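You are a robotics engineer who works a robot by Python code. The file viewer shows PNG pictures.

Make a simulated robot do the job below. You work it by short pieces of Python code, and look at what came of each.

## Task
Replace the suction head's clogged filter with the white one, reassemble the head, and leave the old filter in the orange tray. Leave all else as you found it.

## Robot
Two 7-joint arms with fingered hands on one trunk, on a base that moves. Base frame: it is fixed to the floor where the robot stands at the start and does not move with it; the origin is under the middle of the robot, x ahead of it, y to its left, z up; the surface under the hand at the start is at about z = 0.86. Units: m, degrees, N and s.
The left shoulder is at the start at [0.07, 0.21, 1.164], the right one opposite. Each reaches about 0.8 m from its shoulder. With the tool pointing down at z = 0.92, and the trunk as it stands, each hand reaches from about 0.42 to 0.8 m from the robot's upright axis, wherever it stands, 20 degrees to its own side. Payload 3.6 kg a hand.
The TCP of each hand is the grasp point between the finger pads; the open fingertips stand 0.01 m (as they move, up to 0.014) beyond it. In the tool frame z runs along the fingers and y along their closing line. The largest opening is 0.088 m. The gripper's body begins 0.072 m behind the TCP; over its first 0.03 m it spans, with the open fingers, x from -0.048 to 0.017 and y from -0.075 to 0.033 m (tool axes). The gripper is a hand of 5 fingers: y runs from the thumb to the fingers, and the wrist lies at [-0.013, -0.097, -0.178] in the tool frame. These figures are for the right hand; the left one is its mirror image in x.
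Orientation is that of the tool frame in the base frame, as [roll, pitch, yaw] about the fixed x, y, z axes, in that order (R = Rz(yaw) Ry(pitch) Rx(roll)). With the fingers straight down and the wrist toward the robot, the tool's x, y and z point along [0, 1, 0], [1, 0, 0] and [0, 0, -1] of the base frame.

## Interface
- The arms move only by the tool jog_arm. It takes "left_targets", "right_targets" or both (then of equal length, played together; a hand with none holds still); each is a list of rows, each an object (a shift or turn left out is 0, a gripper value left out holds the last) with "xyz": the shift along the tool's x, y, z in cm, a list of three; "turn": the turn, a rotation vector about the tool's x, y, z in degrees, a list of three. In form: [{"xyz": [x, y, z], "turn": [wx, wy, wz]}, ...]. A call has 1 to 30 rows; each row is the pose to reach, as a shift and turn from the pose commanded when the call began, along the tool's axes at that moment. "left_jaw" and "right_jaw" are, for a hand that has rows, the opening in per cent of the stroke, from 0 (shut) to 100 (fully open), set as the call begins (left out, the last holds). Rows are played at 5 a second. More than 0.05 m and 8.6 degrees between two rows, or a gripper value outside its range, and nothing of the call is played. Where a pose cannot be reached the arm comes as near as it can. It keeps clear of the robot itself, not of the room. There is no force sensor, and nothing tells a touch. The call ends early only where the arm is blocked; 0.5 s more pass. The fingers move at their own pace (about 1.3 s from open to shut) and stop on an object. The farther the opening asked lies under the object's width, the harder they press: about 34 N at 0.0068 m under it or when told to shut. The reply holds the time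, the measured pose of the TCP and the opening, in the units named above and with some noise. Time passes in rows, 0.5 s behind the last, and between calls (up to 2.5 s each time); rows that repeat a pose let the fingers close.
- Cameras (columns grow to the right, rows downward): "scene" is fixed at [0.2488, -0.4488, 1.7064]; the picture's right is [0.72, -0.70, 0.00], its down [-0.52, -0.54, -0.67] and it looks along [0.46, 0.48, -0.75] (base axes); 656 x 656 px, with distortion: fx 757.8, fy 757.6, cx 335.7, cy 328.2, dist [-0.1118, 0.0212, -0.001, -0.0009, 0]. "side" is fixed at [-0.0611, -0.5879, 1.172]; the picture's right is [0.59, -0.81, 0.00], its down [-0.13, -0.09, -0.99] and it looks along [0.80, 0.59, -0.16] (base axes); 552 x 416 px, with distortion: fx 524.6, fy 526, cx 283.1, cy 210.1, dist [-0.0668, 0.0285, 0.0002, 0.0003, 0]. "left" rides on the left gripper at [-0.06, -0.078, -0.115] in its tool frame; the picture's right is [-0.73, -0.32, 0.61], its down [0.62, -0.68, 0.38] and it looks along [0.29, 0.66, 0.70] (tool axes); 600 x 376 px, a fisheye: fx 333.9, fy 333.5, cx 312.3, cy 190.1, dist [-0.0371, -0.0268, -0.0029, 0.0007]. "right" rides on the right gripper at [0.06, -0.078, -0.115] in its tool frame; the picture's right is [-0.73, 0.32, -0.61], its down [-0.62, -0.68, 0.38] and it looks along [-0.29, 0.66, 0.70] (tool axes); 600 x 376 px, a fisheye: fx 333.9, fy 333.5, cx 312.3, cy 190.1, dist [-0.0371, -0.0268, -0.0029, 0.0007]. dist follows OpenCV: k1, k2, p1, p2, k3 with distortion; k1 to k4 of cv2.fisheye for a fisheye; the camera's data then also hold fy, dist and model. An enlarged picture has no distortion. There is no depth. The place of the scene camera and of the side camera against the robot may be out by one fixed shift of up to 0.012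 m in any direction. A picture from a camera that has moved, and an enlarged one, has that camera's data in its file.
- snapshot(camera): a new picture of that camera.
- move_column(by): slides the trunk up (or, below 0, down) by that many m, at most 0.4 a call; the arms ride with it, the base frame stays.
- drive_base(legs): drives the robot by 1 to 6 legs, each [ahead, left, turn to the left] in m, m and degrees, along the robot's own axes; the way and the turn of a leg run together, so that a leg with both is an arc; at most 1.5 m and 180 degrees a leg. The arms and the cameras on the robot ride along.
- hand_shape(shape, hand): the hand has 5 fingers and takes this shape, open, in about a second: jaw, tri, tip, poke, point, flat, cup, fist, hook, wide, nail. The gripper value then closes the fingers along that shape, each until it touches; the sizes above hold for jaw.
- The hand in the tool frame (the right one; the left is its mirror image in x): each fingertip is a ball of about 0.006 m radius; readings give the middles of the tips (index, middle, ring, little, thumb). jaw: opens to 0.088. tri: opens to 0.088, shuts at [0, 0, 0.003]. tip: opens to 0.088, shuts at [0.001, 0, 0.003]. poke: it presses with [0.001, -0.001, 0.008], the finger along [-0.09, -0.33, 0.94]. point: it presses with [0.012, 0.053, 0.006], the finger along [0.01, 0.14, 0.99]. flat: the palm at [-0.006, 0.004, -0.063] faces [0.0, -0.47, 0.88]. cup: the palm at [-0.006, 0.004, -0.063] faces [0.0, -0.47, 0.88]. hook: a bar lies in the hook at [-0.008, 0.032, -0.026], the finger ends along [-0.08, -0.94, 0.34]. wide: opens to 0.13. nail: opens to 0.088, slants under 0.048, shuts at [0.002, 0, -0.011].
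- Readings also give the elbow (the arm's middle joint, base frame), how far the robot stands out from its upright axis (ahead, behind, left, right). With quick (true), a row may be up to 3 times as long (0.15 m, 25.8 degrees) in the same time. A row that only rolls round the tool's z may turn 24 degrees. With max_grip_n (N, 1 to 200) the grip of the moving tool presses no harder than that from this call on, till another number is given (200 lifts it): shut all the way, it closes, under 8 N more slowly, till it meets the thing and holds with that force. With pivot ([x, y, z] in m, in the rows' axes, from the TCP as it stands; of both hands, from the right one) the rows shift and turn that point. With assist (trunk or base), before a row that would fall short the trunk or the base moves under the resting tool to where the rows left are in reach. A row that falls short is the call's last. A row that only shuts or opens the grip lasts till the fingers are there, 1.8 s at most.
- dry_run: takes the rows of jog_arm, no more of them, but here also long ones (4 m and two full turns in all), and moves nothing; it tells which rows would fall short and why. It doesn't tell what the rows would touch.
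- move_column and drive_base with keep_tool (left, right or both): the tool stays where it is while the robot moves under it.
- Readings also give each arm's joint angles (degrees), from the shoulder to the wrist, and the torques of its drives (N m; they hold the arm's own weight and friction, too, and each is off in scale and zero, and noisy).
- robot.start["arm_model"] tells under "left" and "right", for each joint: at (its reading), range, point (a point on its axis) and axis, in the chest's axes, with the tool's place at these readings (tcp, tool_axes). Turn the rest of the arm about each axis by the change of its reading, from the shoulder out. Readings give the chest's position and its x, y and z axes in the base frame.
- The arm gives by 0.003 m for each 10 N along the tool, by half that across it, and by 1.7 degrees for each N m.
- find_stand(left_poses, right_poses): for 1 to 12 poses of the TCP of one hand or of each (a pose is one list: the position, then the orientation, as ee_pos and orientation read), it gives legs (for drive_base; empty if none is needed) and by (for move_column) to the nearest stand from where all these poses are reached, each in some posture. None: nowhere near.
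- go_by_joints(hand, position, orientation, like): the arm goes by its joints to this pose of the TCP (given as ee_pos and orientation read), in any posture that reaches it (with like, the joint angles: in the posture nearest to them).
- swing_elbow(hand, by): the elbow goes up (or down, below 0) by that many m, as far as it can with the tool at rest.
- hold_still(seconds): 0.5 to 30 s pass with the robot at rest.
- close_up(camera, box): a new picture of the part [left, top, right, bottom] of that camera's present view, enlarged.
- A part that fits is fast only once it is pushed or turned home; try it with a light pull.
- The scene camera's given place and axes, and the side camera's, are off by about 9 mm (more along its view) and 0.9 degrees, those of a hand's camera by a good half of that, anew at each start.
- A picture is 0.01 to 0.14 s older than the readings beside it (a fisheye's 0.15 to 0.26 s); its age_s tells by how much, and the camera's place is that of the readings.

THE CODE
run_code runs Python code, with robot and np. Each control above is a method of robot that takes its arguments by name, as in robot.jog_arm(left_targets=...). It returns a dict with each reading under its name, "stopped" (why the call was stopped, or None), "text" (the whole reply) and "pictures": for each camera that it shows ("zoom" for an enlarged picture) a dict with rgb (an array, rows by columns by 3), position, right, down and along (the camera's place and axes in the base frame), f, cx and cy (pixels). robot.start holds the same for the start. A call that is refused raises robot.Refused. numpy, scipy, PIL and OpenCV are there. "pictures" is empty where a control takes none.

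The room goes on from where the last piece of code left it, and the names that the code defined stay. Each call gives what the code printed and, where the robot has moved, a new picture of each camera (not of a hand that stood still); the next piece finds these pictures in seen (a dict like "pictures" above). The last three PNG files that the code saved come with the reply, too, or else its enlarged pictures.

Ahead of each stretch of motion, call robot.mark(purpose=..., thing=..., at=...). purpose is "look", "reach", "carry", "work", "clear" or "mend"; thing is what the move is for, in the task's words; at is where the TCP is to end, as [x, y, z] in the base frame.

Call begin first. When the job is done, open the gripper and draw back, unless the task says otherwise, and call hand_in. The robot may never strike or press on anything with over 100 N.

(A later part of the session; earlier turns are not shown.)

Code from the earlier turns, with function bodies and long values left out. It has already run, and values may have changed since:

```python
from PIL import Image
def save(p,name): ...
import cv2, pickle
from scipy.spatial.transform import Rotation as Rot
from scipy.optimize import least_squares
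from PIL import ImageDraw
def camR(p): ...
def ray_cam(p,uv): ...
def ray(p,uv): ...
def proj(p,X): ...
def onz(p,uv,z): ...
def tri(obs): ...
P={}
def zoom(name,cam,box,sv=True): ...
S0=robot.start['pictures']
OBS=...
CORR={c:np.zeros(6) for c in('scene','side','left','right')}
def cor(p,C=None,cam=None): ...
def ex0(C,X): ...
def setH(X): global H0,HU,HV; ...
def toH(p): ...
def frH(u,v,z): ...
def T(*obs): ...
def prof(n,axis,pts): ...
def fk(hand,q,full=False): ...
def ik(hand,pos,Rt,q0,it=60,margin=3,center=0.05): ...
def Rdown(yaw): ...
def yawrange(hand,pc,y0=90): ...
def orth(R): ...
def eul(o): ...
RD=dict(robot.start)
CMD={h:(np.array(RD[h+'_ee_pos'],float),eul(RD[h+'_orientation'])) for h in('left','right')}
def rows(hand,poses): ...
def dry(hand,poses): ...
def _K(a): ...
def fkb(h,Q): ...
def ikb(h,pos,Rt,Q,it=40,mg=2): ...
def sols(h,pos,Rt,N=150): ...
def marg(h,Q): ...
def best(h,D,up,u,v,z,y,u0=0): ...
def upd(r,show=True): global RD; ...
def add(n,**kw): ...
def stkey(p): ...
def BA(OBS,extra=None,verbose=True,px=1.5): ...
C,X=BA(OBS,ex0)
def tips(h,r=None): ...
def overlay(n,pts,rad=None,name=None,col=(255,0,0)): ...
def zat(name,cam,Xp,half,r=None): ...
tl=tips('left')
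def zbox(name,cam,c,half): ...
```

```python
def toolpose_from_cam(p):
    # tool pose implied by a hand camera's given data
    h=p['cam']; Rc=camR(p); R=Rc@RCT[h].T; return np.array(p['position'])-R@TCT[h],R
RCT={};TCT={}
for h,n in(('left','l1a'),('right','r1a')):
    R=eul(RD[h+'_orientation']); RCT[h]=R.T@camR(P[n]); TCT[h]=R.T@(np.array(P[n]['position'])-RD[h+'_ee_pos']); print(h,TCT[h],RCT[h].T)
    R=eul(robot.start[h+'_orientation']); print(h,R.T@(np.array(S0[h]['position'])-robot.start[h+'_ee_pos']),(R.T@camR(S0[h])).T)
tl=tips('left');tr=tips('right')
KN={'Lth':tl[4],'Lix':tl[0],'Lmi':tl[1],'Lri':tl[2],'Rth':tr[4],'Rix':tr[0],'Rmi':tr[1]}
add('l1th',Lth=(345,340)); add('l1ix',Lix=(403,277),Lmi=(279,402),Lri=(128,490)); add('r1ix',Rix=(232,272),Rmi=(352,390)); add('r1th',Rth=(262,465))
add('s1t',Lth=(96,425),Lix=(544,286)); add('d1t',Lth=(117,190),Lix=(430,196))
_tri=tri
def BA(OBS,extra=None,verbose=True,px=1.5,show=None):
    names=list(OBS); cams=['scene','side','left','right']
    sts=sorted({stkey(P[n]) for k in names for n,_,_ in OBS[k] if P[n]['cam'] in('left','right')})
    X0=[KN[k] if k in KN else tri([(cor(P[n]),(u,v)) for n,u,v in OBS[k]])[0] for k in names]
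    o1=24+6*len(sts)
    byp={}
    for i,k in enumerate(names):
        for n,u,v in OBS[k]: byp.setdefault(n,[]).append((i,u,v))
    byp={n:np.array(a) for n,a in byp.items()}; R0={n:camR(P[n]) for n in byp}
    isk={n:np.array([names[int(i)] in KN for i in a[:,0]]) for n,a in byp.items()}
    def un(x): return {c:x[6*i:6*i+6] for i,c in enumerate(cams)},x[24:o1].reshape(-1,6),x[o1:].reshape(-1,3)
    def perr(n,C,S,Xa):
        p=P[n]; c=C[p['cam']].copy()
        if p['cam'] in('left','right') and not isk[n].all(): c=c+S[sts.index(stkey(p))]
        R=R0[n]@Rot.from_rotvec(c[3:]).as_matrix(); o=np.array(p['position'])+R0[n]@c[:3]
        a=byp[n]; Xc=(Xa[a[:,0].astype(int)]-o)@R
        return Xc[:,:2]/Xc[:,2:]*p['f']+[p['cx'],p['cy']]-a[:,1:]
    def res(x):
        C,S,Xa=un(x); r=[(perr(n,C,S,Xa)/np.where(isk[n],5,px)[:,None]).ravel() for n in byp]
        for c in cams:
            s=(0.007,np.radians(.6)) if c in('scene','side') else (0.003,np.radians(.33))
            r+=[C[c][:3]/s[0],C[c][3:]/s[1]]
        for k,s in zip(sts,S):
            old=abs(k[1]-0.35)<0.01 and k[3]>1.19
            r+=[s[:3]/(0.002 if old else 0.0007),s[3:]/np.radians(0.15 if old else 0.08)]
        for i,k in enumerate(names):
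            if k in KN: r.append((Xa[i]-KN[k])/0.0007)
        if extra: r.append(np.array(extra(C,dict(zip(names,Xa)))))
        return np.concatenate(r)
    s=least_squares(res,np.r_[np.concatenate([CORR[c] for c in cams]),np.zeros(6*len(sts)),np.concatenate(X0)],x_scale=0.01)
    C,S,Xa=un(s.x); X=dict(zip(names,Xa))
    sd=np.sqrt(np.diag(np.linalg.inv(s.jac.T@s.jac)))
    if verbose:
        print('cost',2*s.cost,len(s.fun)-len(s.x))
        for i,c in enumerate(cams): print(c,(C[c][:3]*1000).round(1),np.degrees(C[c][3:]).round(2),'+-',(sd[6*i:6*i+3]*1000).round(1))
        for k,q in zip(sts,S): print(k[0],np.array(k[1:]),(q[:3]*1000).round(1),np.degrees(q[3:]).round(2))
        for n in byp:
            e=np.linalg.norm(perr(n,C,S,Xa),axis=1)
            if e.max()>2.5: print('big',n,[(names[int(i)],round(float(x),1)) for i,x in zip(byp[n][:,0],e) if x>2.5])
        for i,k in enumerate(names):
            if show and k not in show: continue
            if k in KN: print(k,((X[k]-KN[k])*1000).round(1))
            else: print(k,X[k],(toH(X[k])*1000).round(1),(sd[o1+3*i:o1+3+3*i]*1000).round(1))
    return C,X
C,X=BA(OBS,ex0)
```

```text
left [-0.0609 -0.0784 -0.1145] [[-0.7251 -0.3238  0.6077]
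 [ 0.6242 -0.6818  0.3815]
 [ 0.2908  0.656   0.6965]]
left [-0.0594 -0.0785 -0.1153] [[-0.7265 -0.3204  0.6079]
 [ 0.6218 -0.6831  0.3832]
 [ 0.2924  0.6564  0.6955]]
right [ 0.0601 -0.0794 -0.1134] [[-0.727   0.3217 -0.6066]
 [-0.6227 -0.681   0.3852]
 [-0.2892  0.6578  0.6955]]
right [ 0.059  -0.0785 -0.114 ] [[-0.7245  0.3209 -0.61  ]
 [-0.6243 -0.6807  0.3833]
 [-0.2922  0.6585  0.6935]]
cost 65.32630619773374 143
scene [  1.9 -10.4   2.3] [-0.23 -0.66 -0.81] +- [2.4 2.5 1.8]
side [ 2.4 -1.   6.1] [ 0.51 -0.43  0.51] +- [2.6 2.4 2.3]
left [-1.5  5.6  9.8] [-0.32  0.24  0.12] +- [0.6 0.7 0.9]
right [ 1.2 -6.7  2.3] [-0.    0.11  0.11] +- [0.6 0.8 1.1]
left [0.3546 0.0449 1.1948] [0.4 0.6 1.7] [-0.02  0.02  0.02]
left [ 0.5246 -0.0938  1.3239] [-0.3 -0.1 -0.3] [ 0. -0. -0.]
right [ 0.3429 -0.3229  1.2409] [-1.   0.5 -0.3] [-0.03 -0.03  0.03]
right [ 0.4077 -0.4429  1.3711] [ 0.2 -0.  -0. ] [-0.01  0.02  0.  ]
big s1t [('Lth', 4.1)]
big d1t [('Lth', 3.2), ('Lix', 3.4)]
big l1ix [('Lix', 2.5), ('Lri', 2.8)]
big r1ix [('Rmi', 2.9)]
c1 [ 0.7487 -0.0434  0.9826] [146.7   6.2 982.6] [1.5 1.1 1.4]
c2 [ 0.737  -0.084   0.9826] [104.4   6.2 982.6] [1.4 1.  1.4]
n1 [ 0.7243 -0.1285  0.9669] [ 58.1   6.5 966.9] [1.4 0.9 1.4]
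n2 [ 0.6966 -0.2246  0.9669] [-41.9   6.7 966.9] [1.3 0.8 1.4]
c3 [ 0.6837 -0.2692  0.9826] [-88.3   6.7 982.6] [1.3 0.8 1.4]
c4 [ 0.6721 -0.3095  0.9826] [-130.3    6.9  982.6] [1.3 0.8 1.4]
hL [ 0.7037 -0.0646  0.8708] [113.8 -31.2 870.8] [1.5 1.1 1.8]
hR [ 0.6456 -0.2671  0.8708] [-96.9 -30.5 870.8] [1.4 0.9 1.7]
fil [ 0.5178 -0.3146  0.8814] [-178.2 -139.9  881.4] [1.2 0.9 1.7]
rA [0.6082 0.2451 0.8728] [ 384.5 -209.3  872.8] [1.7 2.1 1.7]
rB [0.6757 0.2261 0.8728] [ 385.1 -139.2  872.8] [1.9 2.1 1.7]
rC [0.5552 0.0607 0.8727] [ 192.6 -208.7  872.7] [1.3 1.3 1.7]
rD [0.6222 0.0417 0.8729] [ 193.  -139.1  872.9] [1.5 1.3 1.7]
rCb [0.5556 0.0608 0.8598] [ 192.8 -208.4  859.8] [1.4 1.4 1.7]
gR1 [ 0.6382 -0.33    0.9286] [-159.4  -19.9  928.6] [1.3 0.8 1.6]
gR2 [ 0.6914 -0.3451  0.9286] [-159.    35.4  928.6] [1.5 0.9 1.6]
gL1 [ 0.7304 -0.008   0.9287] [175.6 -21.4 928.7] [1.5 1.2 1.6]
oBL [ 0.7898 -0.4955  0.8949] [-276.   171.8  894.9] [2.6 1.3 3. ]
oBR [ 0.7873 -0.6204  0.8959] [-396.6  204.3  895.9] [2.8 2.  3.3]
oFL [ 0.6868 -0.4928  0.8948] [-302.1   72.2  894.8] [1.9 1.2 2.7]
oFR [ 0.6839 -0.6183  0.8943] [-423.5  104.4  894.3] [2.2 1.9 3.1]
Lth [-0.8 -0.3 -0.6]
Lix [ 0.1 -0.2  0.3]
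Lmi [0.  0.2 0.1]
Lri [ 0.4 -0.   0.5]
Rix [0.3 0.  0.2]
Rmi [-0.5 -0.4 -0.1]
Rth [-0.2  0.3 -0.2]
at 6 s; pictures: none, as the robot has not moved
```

```python
CORR.update(C); setH(X)
YAW0=90+np.degrees(np.arctan2(HV[1],HV[0]))
def RY(a): return Rdown(YAW0+a)
print(H0,YAW0,{k:(toH(X[k])*1000).round(1) for k in('c1','c2','n1','n2','c3','c4')})
def chest(r=None):
    r=r or RD; return np.array(r['chest position']),orth(np.array(r['chest axes']).T)
def bestq(h,pos,R,N=300):
    c,A=chest(); Q,pts=sols(h,A.T@(np.array(pos)-c),A.T@R,N)
    ok=(Q[:,1]<90)&(Q[:,4]>-40)&(Q[:,0]>0); Q=Q[ok]; m=marg(h,Q); return Q[m.argmax()],m.max()
def sync(h,r=None):
    r=r or RD; CMD[h]=(np.array(r[h+'_ee_pos'],float),eul(r[h+'_orientation']))
def ori(R): return [float(a) for a in Rot.from_matrix(R).as_euler('xyz',degrees=True)]
def mark(p,t,at): robot.mark(purpose=p,thing=t,at=[round(float(a),4) for a in at])
def path(h,wps,vmax=0.04,wmax=8.0,blend=0.0,start=None,ease=True):
    # polyline through waypoints (pos,R) with rounded corners, resampled into rows
    p0,R0=start or CMD[h]; pts=[np.array(p0,float)]+[np.array(p,float) for p,_ in wps]; Rs=[R0]+[R for _,R in wps]
    dense=[(pts[0],Rs[0])]
    def lerp(i,s): return pts[i]+(pts[i+1]-pts[i])*s, Rs[i]@Rot.from_rotvec(Rot.from_matrix(Rs[i].T@Rs[i+1]).as_rotvec()*s).as_matrix()
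    n=len(pts)-1; L=[max(np.linalg.norm(pts[i+1]-pts[i]),1e-9) for i in range(n)]
    bl=[0]+list(blend if hasattr(blend,'__len__') else [blend]*(n-1))+[0]
    for i in range(n):
        a=min(bl[i]/L[i],0.5); b=1-min(bl[i+1]/L[i],0.5)
        for s in np.linspace(a,b,40)[1:]: dense.append(lerp(i,s))
        if i<n-1 and bl[i+1]>0:
            A=lerp(i,b); B=lerp(i+1,min(bl[i+1]/L[i+1],0.5))
            for s in np.linspace(0,1,20)[1:]:
                dense.append(((1-s)**2*A[0]+2*s*(1-s)*pts[i+1]+s*s*B[0],A[1]@Rot.from_rotvec(Rot.from_matrix(A[1].T@B[1]).as_rotvec()*s).as_matrix()))
    c=[0]
    for (a,Ra),(b,Rb) in zip(dense[:-1],dense[1:]): c.append(c[-1]+max(np.linalg.norm(b-a)/vmax,np.degrees(Rot.from_matrix(Ra.T@Rb).magnitude())/wmax,1e-9))
    return dense,np.array(c)
def sample(dc,N=None,ease=True):
    dense,c=dc; need=int(np.ceil(c[-1]+(1.0 if ease else 0)-1e-6)); N=max(N or 0,need,1)
    w=np.ones(N)
    if ease and N>2: w[0]=0.6;w[-1]=0.4
    t=np.cumsum(w)/w.sum()*c[-1]; out=[]
    for x in t:
        i=min(max(np.searchsorted(c,x),1),len(c)-1); s=np.clip((x-c[i-1])/(c[i]-c[i-1]),0,1); (a,Ra),(b,Rb)=dense[i-1],dense[i]
        out.append((a+(b-a)*s,Ra@Rot.from_rotvec(Rot.from_matrix(Ra.T@Rb).as_rotvec()*s).as_matrix()))
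    return out
LOG=[]
def jog(left=None,right=None,lj=None,rj=None,show=True,**kw):
    a={}; N=max(len(left or []),len(right or []))
    for h,ps,j in(('left',left,lj),('right',right,rj)):
        if ps:
            ps=list(ps)+[ps[-1]]*(N-len(ps)); a[h+'_targets']=rows(h,ps)
            if j is not None: a[h+'_jaw']=float(j)
    r=robot.jog_arm(**a,**kw); LOG.append(r['text'])
    for h,ps in(('left',left),('right',right)):
        if ps: CMD[h]=(np.array(ps[-1][0],float),ps[-1][1])
    upd(r,False)
    known=('time','left_','right_','trunk tr','robot x','stands','chest')
    ex=[l for l in r['text'].split('\n') if not l.startswith(known)]
    if ex: print('TEXT:',ex)
    if show:
        for h,ps in(('left',left),('right',right)):
            if ps: rep(h)
    return r
def rep(h):
    r=RD; p=np.array(r[h+'_ee_pos']); R=eul(r[h+'_orientation'])
    print(h,'H',(toH(p)*1000).round(1),'err',((toH(p)-toH(CMD[h][0]))*1000).round(1),'rot',Rot.from_matrix(R@CMD[h][1].T).as_rotvec(degrees=True).round(1),'w',r[h+'_width'],'q',r[h+'_joint angles'],'tq',r[h+'_joint torques'])
def both(lw,rw,**k):
    a=path('left',lw,**k); b=path('right',rw,**k); N=max(len(sample(a)),len(sample(b))); return sample(a,N),sample(b,N)
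def one(h,w,**k): return sample(path(h,w,**k))
tgt=X['c4'].copy(); tgt[2]=1.055
q,m=bestq('right',tgt,RY(20)); print(q,m)
mark('reach','suction cup',tgt)
r=upd(robot.go_by_joints(hand='right',position=[float(a) for a in tgt],orientation=ori(RY(20)),like=[float(a) for a in q]))
print(r['text'].split('\n')[:2])
CMD['right']=(tgt,RY(20)); rep('right')
```

```text
[ 0.7104 -0.1766  0.    ] 73.93877771236971 {'c1': array([138.5,  -0. , 982.6]), 'c2': array([ 96.3,  -0. , 982.6]), 'n1': array([ 50. ,   0.1, 966.9]), 'n2': array([-50. ,   0. , 966.9]), 'c3': array([-96.4,  -0.1, 982.6]), 'c4': array([-138.4,    0. ,  982.6])}
[ 101.4958   41.4705 -115.6162  105.6293   60.4009  -46.0819   59.4359] 31.383804716126917
left H [  88.3 -123.  1208.8] [-179.9, -0.1, 73.5] w 0.0875 q [133.9, 41.3, -115.7, 132.6, 79.1, -71.0, 91.9]
right H [-137.8    0.  1054.2] [-179.9, -0.2, 93.9] w 0.0863 q [97.3, 43.0, -110.4, 106.2, 58.9, -49.0, 57.8]
['time: 9.2', 'left_ee_pos: [0.6166, -0.0577, 1.2088]']
right H [-137.8    0.  1054.2] err [ 0.6  0.  -0.8] rot [ 0.2  0.1 -0. ] w 0.0863 q [97.3, 43.0, -110.4, 106.2, 58.9, -49.0, 57.8] tq [17.22, 0.09, 5.82, 0.22, -0.38, 0.12, 0.07]
at 9 s; pictures: scene, right, side
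```

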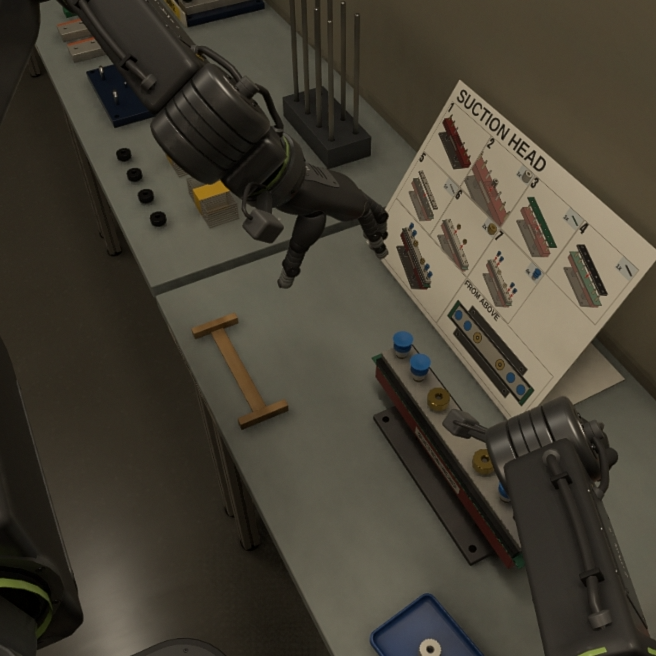

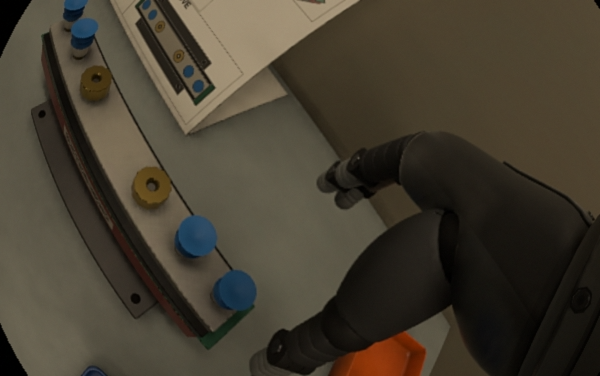

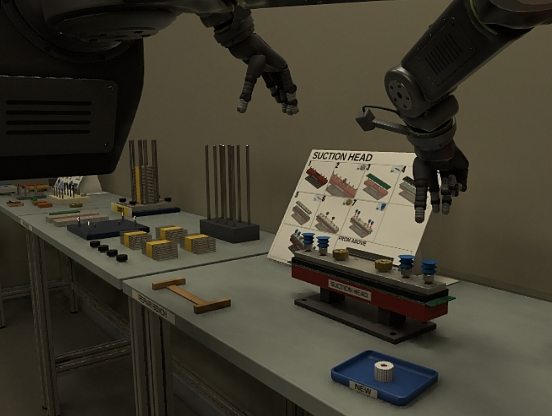

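```python
zoom('r2a','right',[110,155,290,360],sv=False); zoom('r2b','right',[20,0,160,140],sv=False)
tr=tips('right'); zat('d2t','side',tr[[0,4]].mean(0),46)
keys=['c1','c2','n1','n2','c3','c4','hL','hR','gR1','gR2','gL1']
overlay('r2a',[X[k] for k in keys]); overlay('r2b',[X[k] for k in keys]); overlay('d2t',tr,0.006)
for n in('r2a','r2b'): print(n,{k:proj(cor(P[n]),X[k])[0].round(0) for k in keys})
print(proj(cor(P['d2t']),tr))
```

```text
r2a {'c1': array([-199., -565.]), 'c2': array([ -93., -421.]), 'n1': array([  19., -224.]), 'n2': array([241.,  79.]), 'c3': array([361., 199.]), 'c4': array([454., 326.]), 'hL': array([-230., -150.]), 'hR': array([168., 374.]), 'gR1': array([365., 496.]), 'gR2': array([493., 364.]), 'gL1': array([-368., -478.])}
r2b {'c1': array([309., 379.]), 'c2': array([352., 439.]), 'n1': array([398., 520.]), 'n2': array([490., 645.]), 'c3': array([540., 695.]), 'c4': array([578., 747.]), 'hL': array([296., 550.]), 'hR': array([460., 767.]), 'gR1': array([542., 817.]), 'gR2': array([595., 763.]), 'gL1': array([239., 415.])}
[[319.8041 185.2107]
 [375.5462 192.4917]
 [377.9626  21.2186]
 [413.2518  -0.4132]
 [222.0357 235.4107]]
at 9 s; pictures: r2a.png, r2b.png, d2t.png
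```

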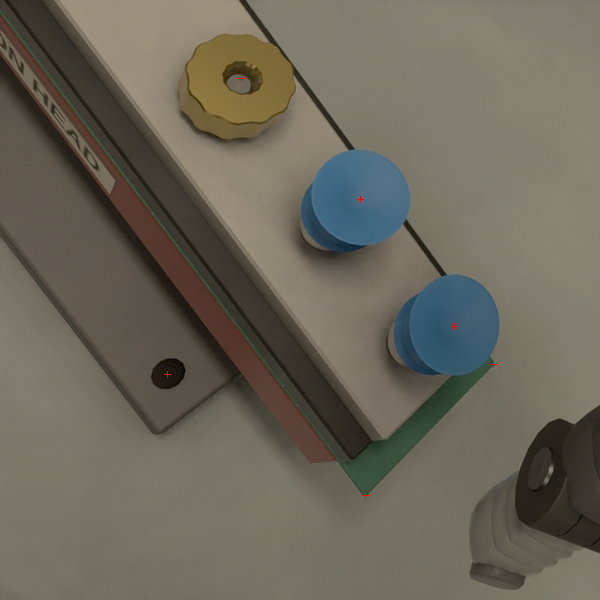

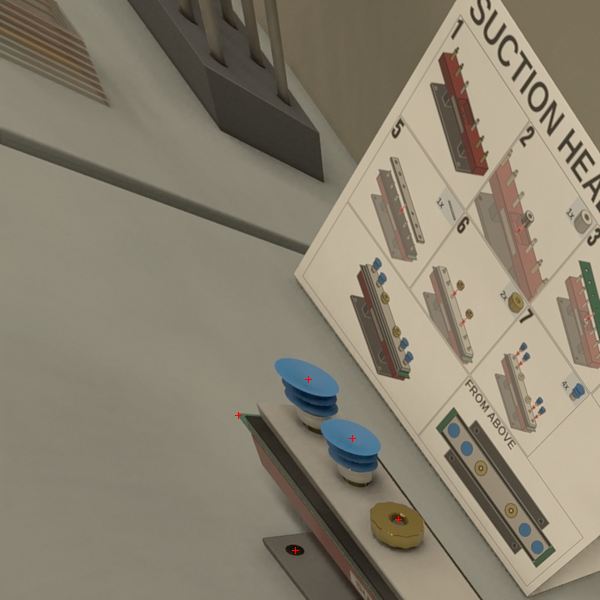

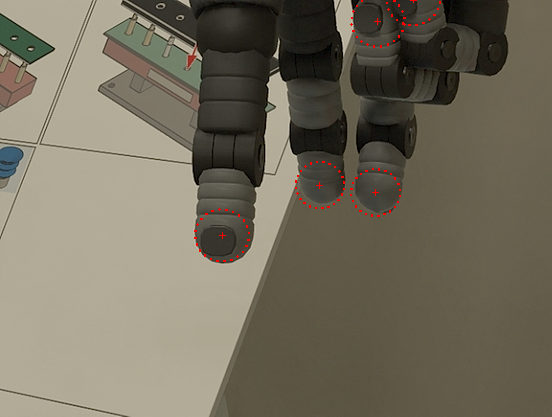

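```python
add('r2a',n2=(242,77),c3=(361,197),c4=(454,325),hR=(168,373),gR1=(365,494),gR2=(493,361))
add('r2b',c1=(307,378),c2=(351,437),n1=(398,519),hL=(295,550),gL1=(239,415))
KN.update(Rth2=tr[4],Rix2=tr[0],Rmi2=tr[1]); add('d2t',Rth2=(224,235),Rix2=(320,181),Rmi2=(378,190))
tgt=X['c2'].copy(); tgt[2]=1.035
mark('reach','suction cup',tgt)
r=upd(robot.hand_shape(shape='tri',hand='left'),False)
CMD['left']=(np.array([0.6165,-0.0575,1.2093]),eul([-179.9,-0.1,73.5]))
ps=one('left',[(tgt+[0,0,0.04],RY(-20)),(tgt,RY(-20))],blend=0.04)
print(dry('left',ps)['text'][:200])
jog(left=ps,lj=48)
print(RD['left_fingertips'])
```

```text
every row is in reach
left fingertips at the last pose, as now bent (base frame): [[0.772, -0.118, 1.034], [0.781, -0.107, 1.033], [0.744, -0.063, 1.08], [0.748, -0.054, 1.083], [0.696, -0.054, 1.035]
TEXT: ["left joints allow a turn about the tool's z of: [20.0, -110.0]"]
left H [  95.8   -0.  1036.3] err [-0.5  0.   1.3] rot [-0.1 -0.1 -0. ] w 0.0417 q [105.9, 37.6, -125.1, 106.3, 56.2, -40.9, 69.4] tq [12.76, -1.08, 5.4, -2.14, -0.34, 0.2, 0.06]
[[-0.0065, 0.0265, 0.003], [0.0071, 0.0276, 0.0032], [0.0211, -0.0066, -0.0465], [0.0307, -0.007, -0.0522], [-0.0002, -0.0271, 0.0016]]
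at 12 s; pictures: scene, left, side
```

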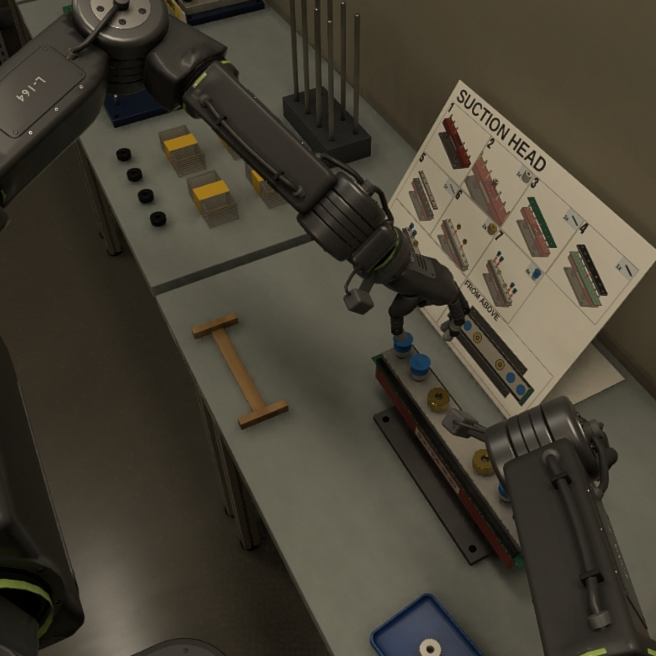

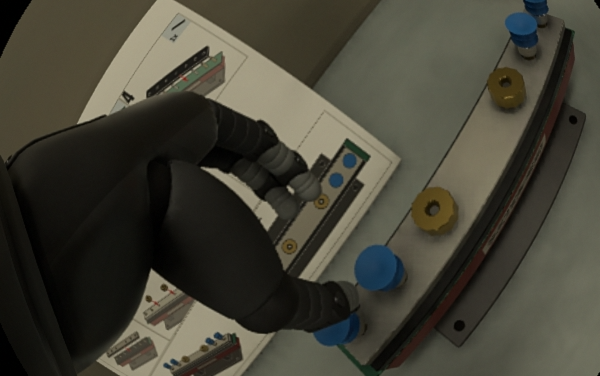

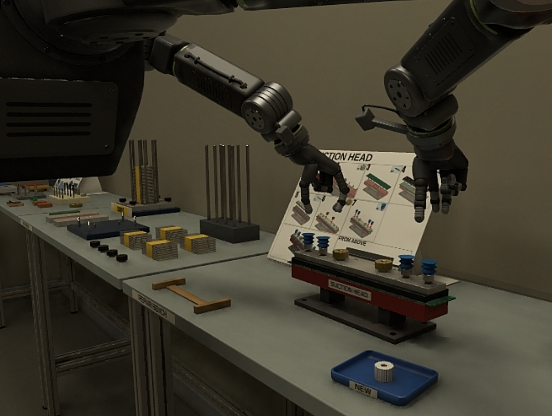

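```python
zoom('l2a','left',[305,170,485,350],sv=False); zoom('l2b','left',[470,5,600,135],sv=False)
tl=tips('left'); zat('d2u','side',tl[[0,4]].mean(0),46)
overlay('l2a',[X[k] for k in keys]); overlay('l2b',[X[k] for k in keys]); overlay('d2u',tl,0.006)
for n in('l2a','l2b'): print(n,{k:proj(cor(P[n]),X[k])[0].round(0) for k in keys})
print(proj(cor(P['d2u']),tl))
```

```text
l2a {'c1': array([ 64., 447.]), 'c2': array([187., 276.]), 'n1': array([352., 111.]), 'n2': array([ 644., -294.]), 'c3': array([ 785., -557.]), 'c4': array([ 923., -750.]), 'hL': array([473., 487.]), 'hR': array([ 985., -200.]), 'gR1': array([1151., -632.]), 'gR2': array([ 826., -604.]), 'gL1': array([201., 662.])}
l2b {'c1': array([-42., 788.]), 'c2': array([  1., 729.]), 'n1': array([ 57., 673.]), 'n2': array([158., 534.]), 'c3': array([206., 443.]), 'c4': array([254., 377.]), 'hL': array([ 99., 802.]), 'hR': array([275., 566.]), 'gR1': array([332., 418.]), 'gR2': array([220., 427.]), 'gL1': array([  5., 862.])}
[[361.3537 208.0622]
 [347.0822 202.4503]
 [225.4328  40.5057]
 [213.0734  19.3324]
 [186.6575 210.2693]]
at 12 s; pictures: l2a.png, l2b.png, d2u.png
```

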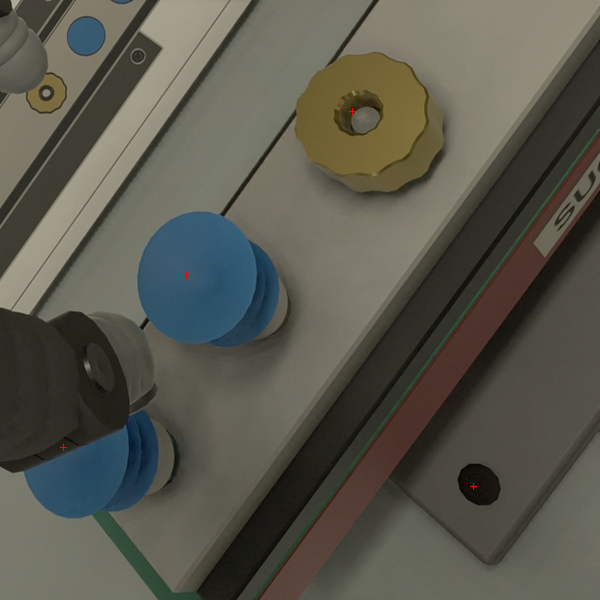

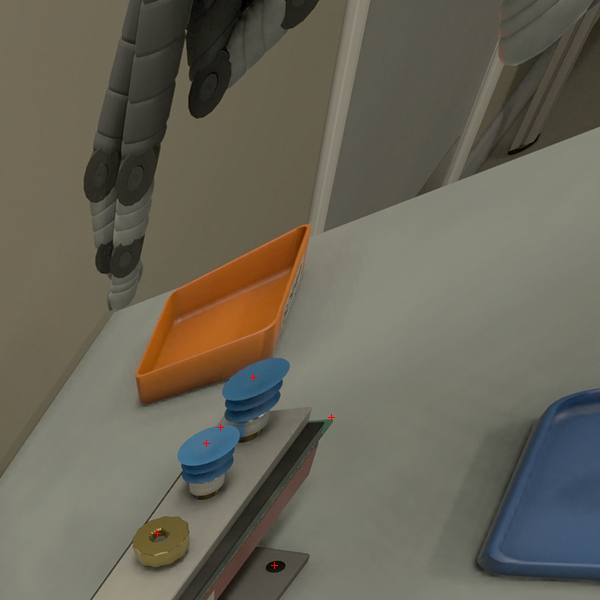

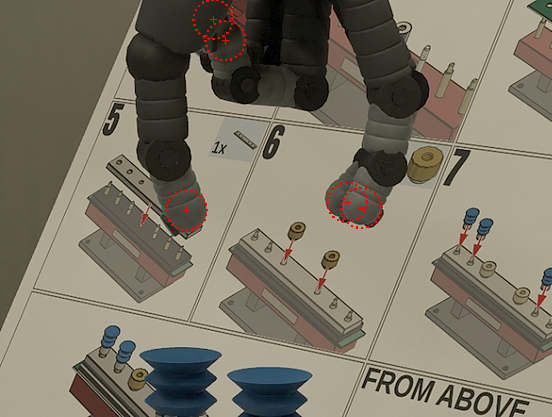

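```python
add('l2a',c2=(198,277),n1=(359,112),hL=(479,484))
add('l2b',n2=(159,536),c3=(209,445),c4=(256,378),hR=(276,566),gR1=(333,419))
KN.update(Lth2=tl[4],Lix2=tl[0]); add('d2u',Lth2=(186,210),Lix2=(360,204))
zbox('l2th','left',(335,300),32); zbox('l2ix','left',(298,192),32)
for n in('l2th','l2ix'): overlay(n,tl,0.006); print(proj(cor(P[n]),tl))
```

```text
[[ 109.8103 -481.058 ]
 [ -31.086  -372.2222]
 [-718.41    -40.3031]
 [-948.7335   52.6593]
 [ 326.8598  258.9247]]
[[ 373.3103  290.442 ]
 [ 232.414   399.2778]
 [-454.91    731.1969]
 [-685.2335  824.1593]
 [ 590.3598 1030.4247]]
at 12 s; pictures: l2th.png, l2ix.png
```

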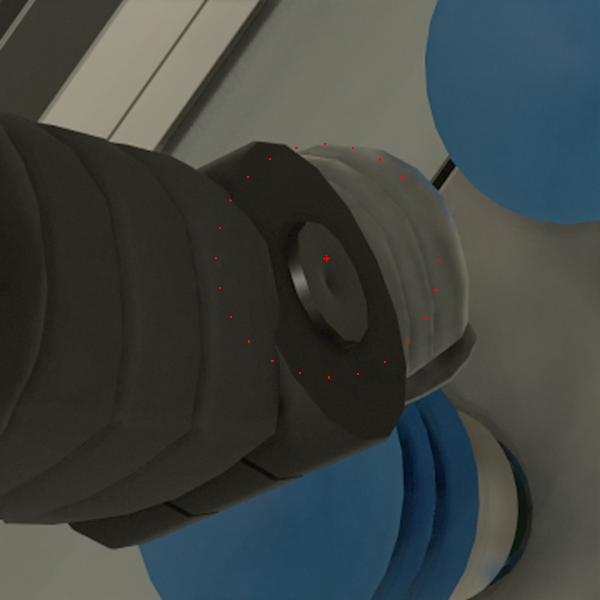

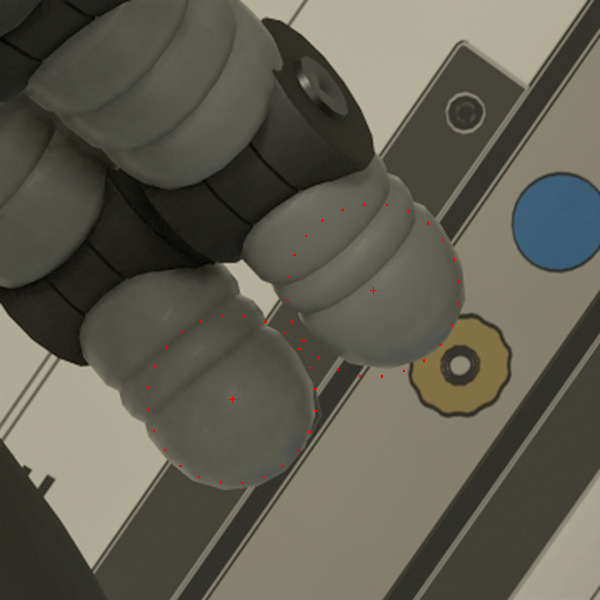

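```python
KN.update(Lth3=tl[4],Lix3=tl[0],Lmi3=tl[1]); add('l2th',Lth3=(345,268)); add('l2ix',Lix3=(380,281),Lmi3=(232,404))
def BA(OBS,extra=None,verbose=True,px=1.5,show=None):
    names=list(OBS); cams=['scene','side','left','right']
    sts=sorted({stkey(P[n]) for k in names for n,_,_ in OBS[k] if P[n]['cam'] in('left','right')})
    X0=[KN[k] if k in KN else tri([(cor(P[n]),(u,v)) for n,u,v in OBS[k]])[0] for k in names]
    o1=24+6*len(sts)
    byp={}
    for i,k in enumerate(names):
        for n,u,v in OBS[k]: byp.setdefault(n,[]).append((i,u,v))
    byp={n:np.array(a) for n,a in byp.items()}; R0={n:camR(P[n]) for n in byp}
    isk={n:np.array([names[int(i)] in KN for i in a[:,0]]) for n,a in byp.items()}
    si={n:sts.index(stkey(P[n])) for n in byp if P[n]['cam'] in('left','right') and not isk[n].all()}
    def un(x): return {c:x[6*i:6*i+6] for i,c in enumerate(cams)},x[24:o1].reshape(-1,6),x[o1:].reshape(-1,3)
    def perr(n,C,S,Xa):
        p=P[n]; c=C[p['cam']].copy()
        if n in si: c=c+S[si[n]]
        R=R0[n]@cv2.Rodrigues(c[3:])[0]; o=np.array(p['position'])+R0[n]@c[:3]
        a=byp[n]; Xc=(Xa[a[:,0].astype(int)]-o)@R
        return Xc[:,:2]/Xc[:,2:]*p['f']+[p['cx'],p['cy']]-a[:,1:]
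    def res(x):
        C,S,Xa=un(x); r=[(perr(n,C,S,Xa)/np.where(isk[n],5,px)[:,None]).ravel() for n in byp]
        for c in cams:
            s=(0.009,np.radians(.6)) if c in('scene','side') else (np.array([.006,.006,.01]),np.radians(.35))
            r+=[C[c][:3]/s[0],C[c][3:]/s[1]]
        for k,s in zip(sts,S):
            old=abs(k[1]-0.35)<0.01 and k[3]>1.19
            r+=[s[:3]/(0.002 if old else 0.0007),s[3:]/np.radians(0.15 if old else 0.08)]
        for i,k in enumerate(names):
            if k in KN: r.append((Xa[i]-KN[k])/0.0008)
        if extra: r.append(np.array(extra(C,dict(zip(names,Xa)))))
        return np.concatenate(r)
    s=least_squares(res,np.r_[np.concatenate([CORR[c] for c in cams]),np.zeros(6*len(sts)),np.concatenate(X0)],x_scale=0.01)
    C,S,Xa=un(s.x); X=dict(zip(names,Xa))
    sd=np.sqrt(np.diag(np.linalg.inv(s.jac.T@s.jac)))
    if verbose:
        print('cost',2*s.cost,len(s.fun)-len(s.x))
        for i,c in enumerate(cams): print(c,(C[c][:3]*1000).round(1),np.degrees(C[c][3:]).round(2),'+-',(sd[6*i:6*i+3]*1000).round(1))
        for k,q in zip(sts,S): print(k[0],np.array(k[1:]),(q[:3]*1000).round(1),np.degrees(q[3:]).round(2))
        for n in byp:
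            e=np.linalg.norm(perr(n,C,S,Xa),axis=1)
            if e.max()>3: print('big',n,[(names[int(i)],round(float(x),1)) for i,x in zip(byp[n][:,0],e) if x>3])
        for i,k in enumerate(names):
            if show and k not in show: continue
            if k in KN: print(k,((X[k]-KN[k])*1000).round(1))
            else: print(k,X[k],(toH(X[k])*1000).round(1),(sd[o1+3*i:o1+3+3*i]*1000).round(1))
    return C,X
C,X=BA(OBS,ex0)
```

```text
cost 58.75240281382807 197
scene [  2.2 -12.7   2.8] [-0.4  -0.68 -0.76] +- [2.2 2.3 1.5]
side [ 2.  -1.4  6. ] [ 0.44 -0.4   0.55] +- [2.4 2.3 1.9]
left [-2.4  5.4 10.6] [-0.41  0.43  0.14] +- [0.5 0.6 0.8]
right [ 1.2 -7.   2.6] [-0.13  0.09  0.09] +- [0.6 0.7 0.9]
left [0.3546 0.0449 1.1948] [0.7 0.4 1.6] [-0.02 -0.    0.04]
left [ 0.5246 -0.0938  1.3239] [-0.1 -0.1  0. ] [ 0.01 -0.01 -0.01]
left [ 0.6381 -0.0867  1.1493] [-1.  -0.1 -0.6] [-0.01 -0.01  0.01]
right [ 0.3429 -0.3229  1.2409] [-1.2  0.3 -0.5] [-0.02 -0.03  0.03]
right [ 0.4077 -0.4429  1.3711] [ 0.2 -0.1 -0.1] [0.01 0.01 0.  ]
right [ 0.5909 -0.2556  1.1694] [-0.2  0.4  0.1] [-0.03 -0.    0.  ]
big s1t [('Lth', 4.9)]
big d1t [('Lth', 3.5), ('Lix', 3.6)]
c1 [ 0.7484 -0.0435  0.9819] [138.4  -0.3 981.9] [0.9 0.7 0.7]
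c2 [ 0.7366 -0.0841  0.982 ] [ 96.1  -0.4 982. ] [0.8 0.6 0.7]
n1 [ 0.7243 -0.1285  0.9661] [ 50.    0.  966.1] [0.8 0.5 0.7]
n2 [ 0.6967 -0.2246  0.9661] [-49.9   0.1 966.1] [0.8 0.5 0.7]
c3 [ 0.6836 -0.2691  0.9819] [-96.4  -0.1 981.9] [0.8 0.5 0.7]
c4 [ 0.672  -0.3095  0.982 ] [-138.4   -0.1  982. ] [0.8 0.5 0.7]
hL [ 0.7033 -0.0648  0.8702] [105.4 -37.8 870.2] [0.9 0.7 1. ]
hR [ 0.6451 -0.2672  0.8702] [-105.1  -37.6  870.2] [0.9 0.6 0.9]
fil [ 0.5175 -0.3146  0.881 ] [-186.  -147.2  881. ] [0.9 0.7 1.1]
rA [0.6077 0.2447 0.8722] [ 376.4 -215.2  872.2] [1.3 1.5 1.1]
rB [0.6751 0.2256 0.8722] [ 376.7 -145.2  872.2] [1.4 1.4 1.1]
rC [0.5549 0.0606 0.8722] [ 184.9 -215.1  872.2] [1.  1.  1.1]
rD [0.6218 0.0415 0.8724] [ 185.1 -145.5  872.4] [1.1 0.9 1.1]
rCb [0.5552 0.0607 0.8594] [ 185.1 -214.8  859.4] [1.1 1.  1.2]
gR1 [ 0.6381 -0.33    0.9278] [-167.5  -27.1  927.8] [0.8 0.6 0.8]
gR2 [ 0.6915 -0.3451  0.9278] [-167.2   28.4  927.8] [0.9 0.6 0.8]
gL1 [ 0.7301 -0.0081  0.9279] [167.3 -27.6 927.9] [1.  0.8 0.8]
oBL [ 0.7894 -0.4957  0.894 ] [-284.9  164.2  894. ] [2.  1.  2.3]
oBR [ 0.7869 -0.6207  0.895 ] [-405.6  196.3  895. ] [2.2 1.6 2.5]
oFL [ 0.6864 -0.4929  0.8942] [-310.7   64.4  894.2] [1.5 0.9 2. ]
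oFR [ 0.6833 -0.6184  0.8937] [-432.1   96.2  893.7] [1.7 1.4 2.2]
Lth [-0.3 -0.1 -0.5]
Lix [ 0.2 -0.1  0.2]
Lmi [0.  0.4 0.1]
Lri [0.4 0.1 0.6]
Rix [0.2 0.1 0.2]
Rmi [-0.7 -0.4 -0.2]
Rth [-0.2  0.4 -0.2]
Rth2 [ 0.  -0.1 -0.1]
Rix2 [0.  0.  0.1]
Rmi2 [ 0.1 -0.2 -0. ]
Lth2 [-0.   0.  -0.1]
Lix2 [-0.   0.1  0.1]
Lth3 [-0.4  0.1 -0.3]
Lix3 [ 0.  -0.5  0.1]
Lmi3 [0.1 0.4 0. ]
at 12 s; pictures: none, as the robot has not moved
```

```python
CORR.update(C); setH(X); YAW0=90+np.degrees(np.arctan2(HV[1],HV[0])); print(H0,YAW0)
ZT=0.8595
U={'c1':.1384,'c2':.0963,'n1':.05,'n2':-.05,'c3':-.0963,'c4':-.1384}
SG={'left':-1,'right':1}
def gp(h,u,v,z,a,off=-0.0007):
    R=RY(a*SG[h]); return (frH(u,v,z)+R[:,1]*off,R)
CMD['left']=(CMD['left'][0]+[0,0,0.0008],CMD['left'][1])
ZC=0.9735
L,Rr=both([gp('left',U['c2'],0,ZC,20)],[gp('right',U['c4'],0,ZC,20)],vmax=0.022)
mark('reach','suction cups',Rr[-1][0])
jog(left=L,right=Rr,lj=48,rj=48)
def look(tag,pts,half=46):
    zat(tag+'d','side',np.mean(pts,0),half); overlay(tag+'d',[])
def handzoom(tag,h,Xp=None,half=75,pts=[],rad=None):
    Xp=np.array(RD[h+'_ee_pos']) if Xp is None else Xp
    zat(tag,h,Xp,half); overlay(tag,pts,rad)
look('g1',[X['c4'],X['c3']]); handzoom('g1l','left',X['c2']); handzoom('g1r','right',X['c4'])
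```

```text
[ 0.7103 -0.1766  0.    ] 73.99018160883422
TEXT: ["left joints allow a turn about the tool's z of: [20.0, -120.0]", "right joints allow a turn about the tool's z of: [120.0, -20.0]"]
left H [ 97.9  -0.2 973.6] err [1.4 0.5 0.1] rot [ 0.1 -0.1 -0.1] w 0.0417 q [96.7, 36.0, -125.4, 102.1, 45.3, -38.5, 75.3] tq [12.96, -0.07, 5.59, -1.13, -0.45, 0.06, 0.14]
right H [-139.    -0.7  973.8] err [-0.4 -0.1  0.3] rot [ 0.2  0.1 -0.1] w 0.042 q [87.4, 40.7, -112.3, 101.6, 46.9, -43.7, 63.7] tq [16.69, -0.19, 5.11, 0.33, -0.33, 0.12, 0.0]
at 14 s; pictures: scene, right, left, side, g1d.png, g1l.png, g1r.png
```

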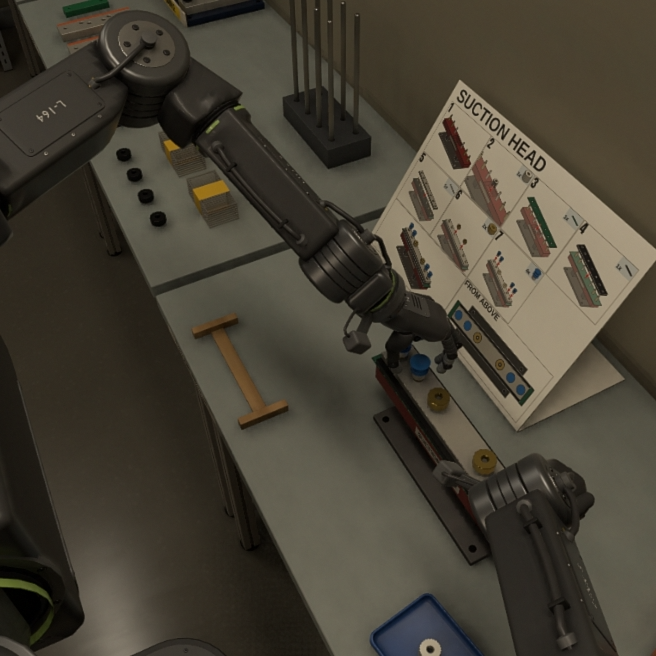

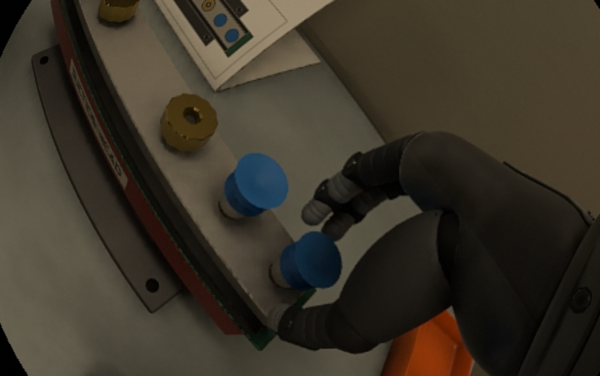

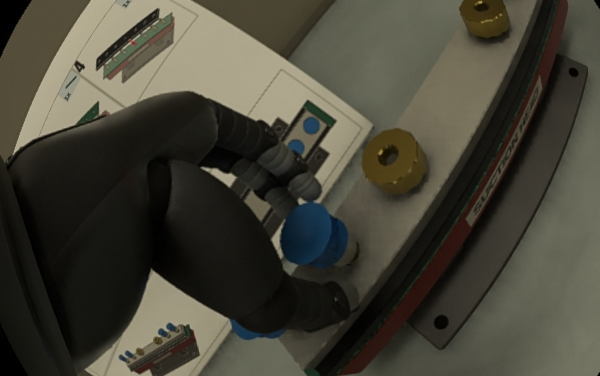

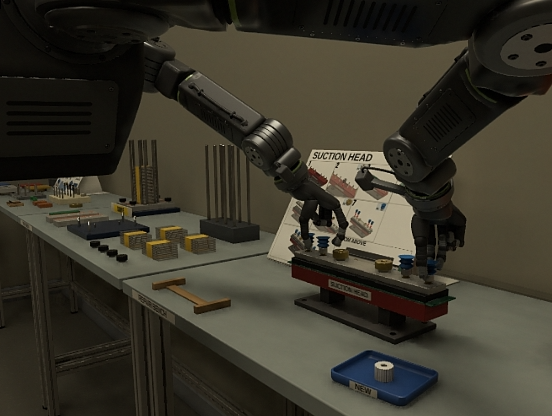

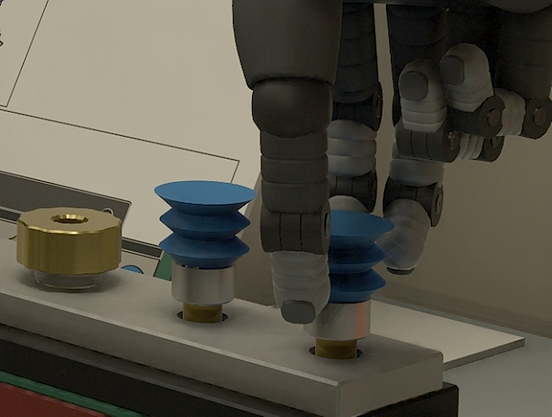

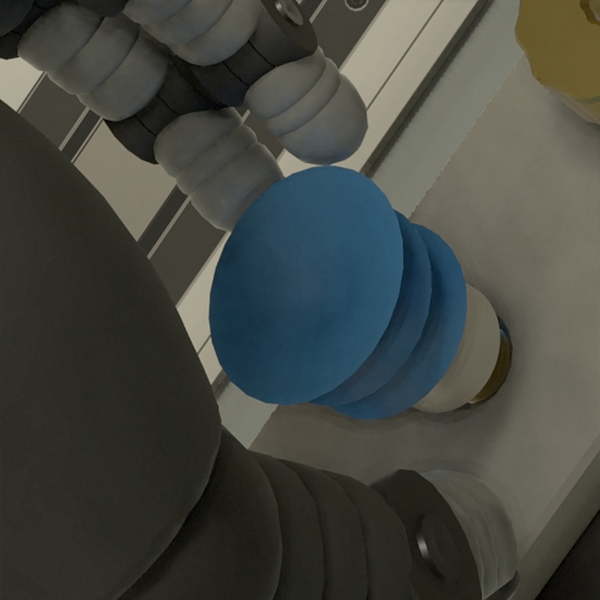

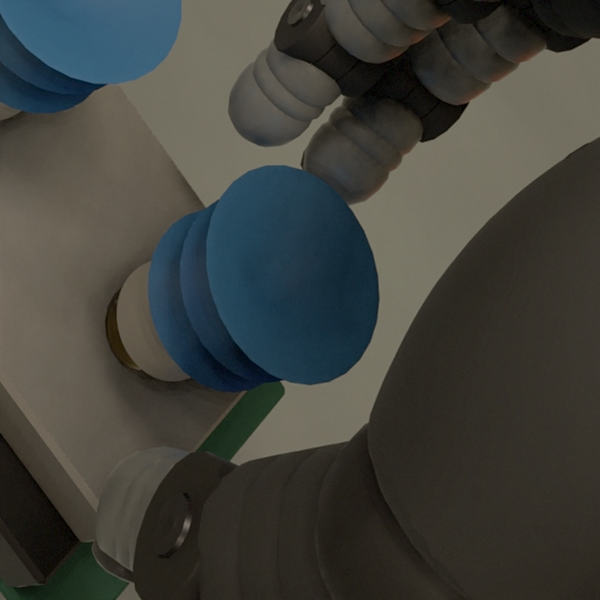

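```python
from scipy.ndimage import map_coordinates, gaussian_filter
TC={'left':[],'right':[]}
def logcam(h,p,r):
    R=eul(r[h+'_orientation']); TC[h].append(np.r_[R.T@(np.array(p['position'])-r[h+'_ee_pos']),Rot.from_matrix(RCT[h].T@(R.T@camR(p))).as_rotvec(degrees=True)])
for h in('left','right'): logcam(h,S0[h],robot.start); TC[h].append(np.r_[TCT[h],0,0,0]); logcam(h,P['g1'+h[0]],RD); print(h,np.array(TC[h]))
def circ(c,n,r,t):
    n=np.array(n,float)/np.linalg.norm(n); a=np.cross(n,HU); a/=np.linalg.norm(a); b=np.cross(n,a)
    return c+r*(np.outer(np.cos(t),a)+np.outer(np.sin(t),b))
def fitcirc(name,c0,r,n=(0,0,1),srch=14,fixz=None,freer=False,tr=None,draw=True,tilt=False,out=None):
    p=cor(P[name]); img=gaussian_filter(np.asarray(p['rgb']).astype(float)**0.7,(1,1,0)); c=np.array(c0,float); n=np.array(n,float)
    t=np.linspace(0,2*np.pi,90,endpoint=False) if tr is None else np.radians(np.linspace(tr[0],tr[1],70))
    for it,s in enumerate([srch,srch*0.6,5,3]):
        uv=proj(p,circ(c,n,r,t)); tg=proj(p,circ(c,n,r,t+0.01))-uv; tg/=np.linalg.norm(tg,axis=1)[:,None]; nr=np.c_[tg[:,1],-tg[:,0]]
        ds=np.arange(-s,s+.01,.25); S=uv[:,None]+nr[:,None]*ds[None,:,None]
        v=np.stack([map_coordinates(img[...,k],[S[...,1],S[...,0]],order=1,mode='nearest') for k in range(3)],-1)
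        g=np.linalg.norm(np.gradient(v,axis=1),axis=2); i=(g*np.exp(-(ds/s)**2*0.5)).argmax(1); E=uv+nr*ds[i][:,None]; w=np.minimum(g[np.arange(len(t)),i]/np.median(g.max(1)),1)
        def f(x):
            cc=x[:3].copy()
            if fixz is not None: cc[2]=fixz
            nn=n+np.r_[x[4:6],0] if tilt else n
            q=proj(p,circ(cc,nn,x[3] if freer else r,t)); return np.r_[w*((q-E)*nr).sum(1),(x-x0)*1e-1]
        x0=np.r_[c,r,0,0]; so=least_squares(f,x0,loss='cauchy',f_scale=1.0,x_scale=[1e-3]*4+[.03,.03]); c=so.x[:3].copy()
        if fixz is not None: c[2]=fixz
        if freer: r=so.x[3]
        if tilt: n=n+np.r_[so.x[4:6],0]; n/=np.linalg.norm(n)
    res=np.abs(so.fun[:len(t)])
    if draw: overlay(name,list(circ(c,n,r,t[::3]))+[c],name=out)
    return c,r,n,float(np.median(res))
def intool(h,p,Xp):
    o,R=toolpose_from_cam(p); return R.T@(np.array(Xp)-o)
for h in('left','right'):
    m=np.mean(TC[h],0); TCT[h]=m[:3]
for h,k in(('left','c2'),('right','c4')):
    n='g1'+h[0]; c,r,nn,e=fitcirc(n,X[k],0.013,fixz=0.982,freer=True); o,R=toolpose_from_cam(P[n])
    print(h,toH(c)*1000,r,e,'tool',intool(h,P[n],c)*1000,'tcp from cam',toH(o)*1000,'cmd',toH(CMD[h][0])*1000)
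```

```text
left [[-0.0594 -0.0785 -0.1153 -0.0226 -0.1139 -0.182 ]
 [-0.0609 -0.0784 -0.1145  0.      0.      0.    ]
 [-0.061  -0.0786 -0.1148  0.1834  0.0711 -0.2075]]
right [[ 0.059  -0.0785 -0.114  -0.0404  0.2071 -0.1379]
 [ 0.0601 -0.0794 -0.1134  0.      0.      0.    ]
 [ 0.061  -0.0796 -0.1158 -0.0395 -0.0296 -0.0696]]
left [ 95.9336   0.5029 982.    ] 0.013196193010889092 0.1076688082948475 tool [-0.6167  1.1869 -8.4891] tcp from cam [ 96.8928  -0.3867 973.5063] cmd [ 96.5394  -0.6578 973.5   ]
right [-137.9346    0.4879  982.    ] 0.013071225289066601 0.053273174554498384 tool [-0.3095  2.0279 -6.8149] tcp from cam [-138.3241   -1.5492  975.192 ] cmd [-138.6394   -0.6578  973.5   ]
at 14 s; pictures: g1l.png, g1r.png
```

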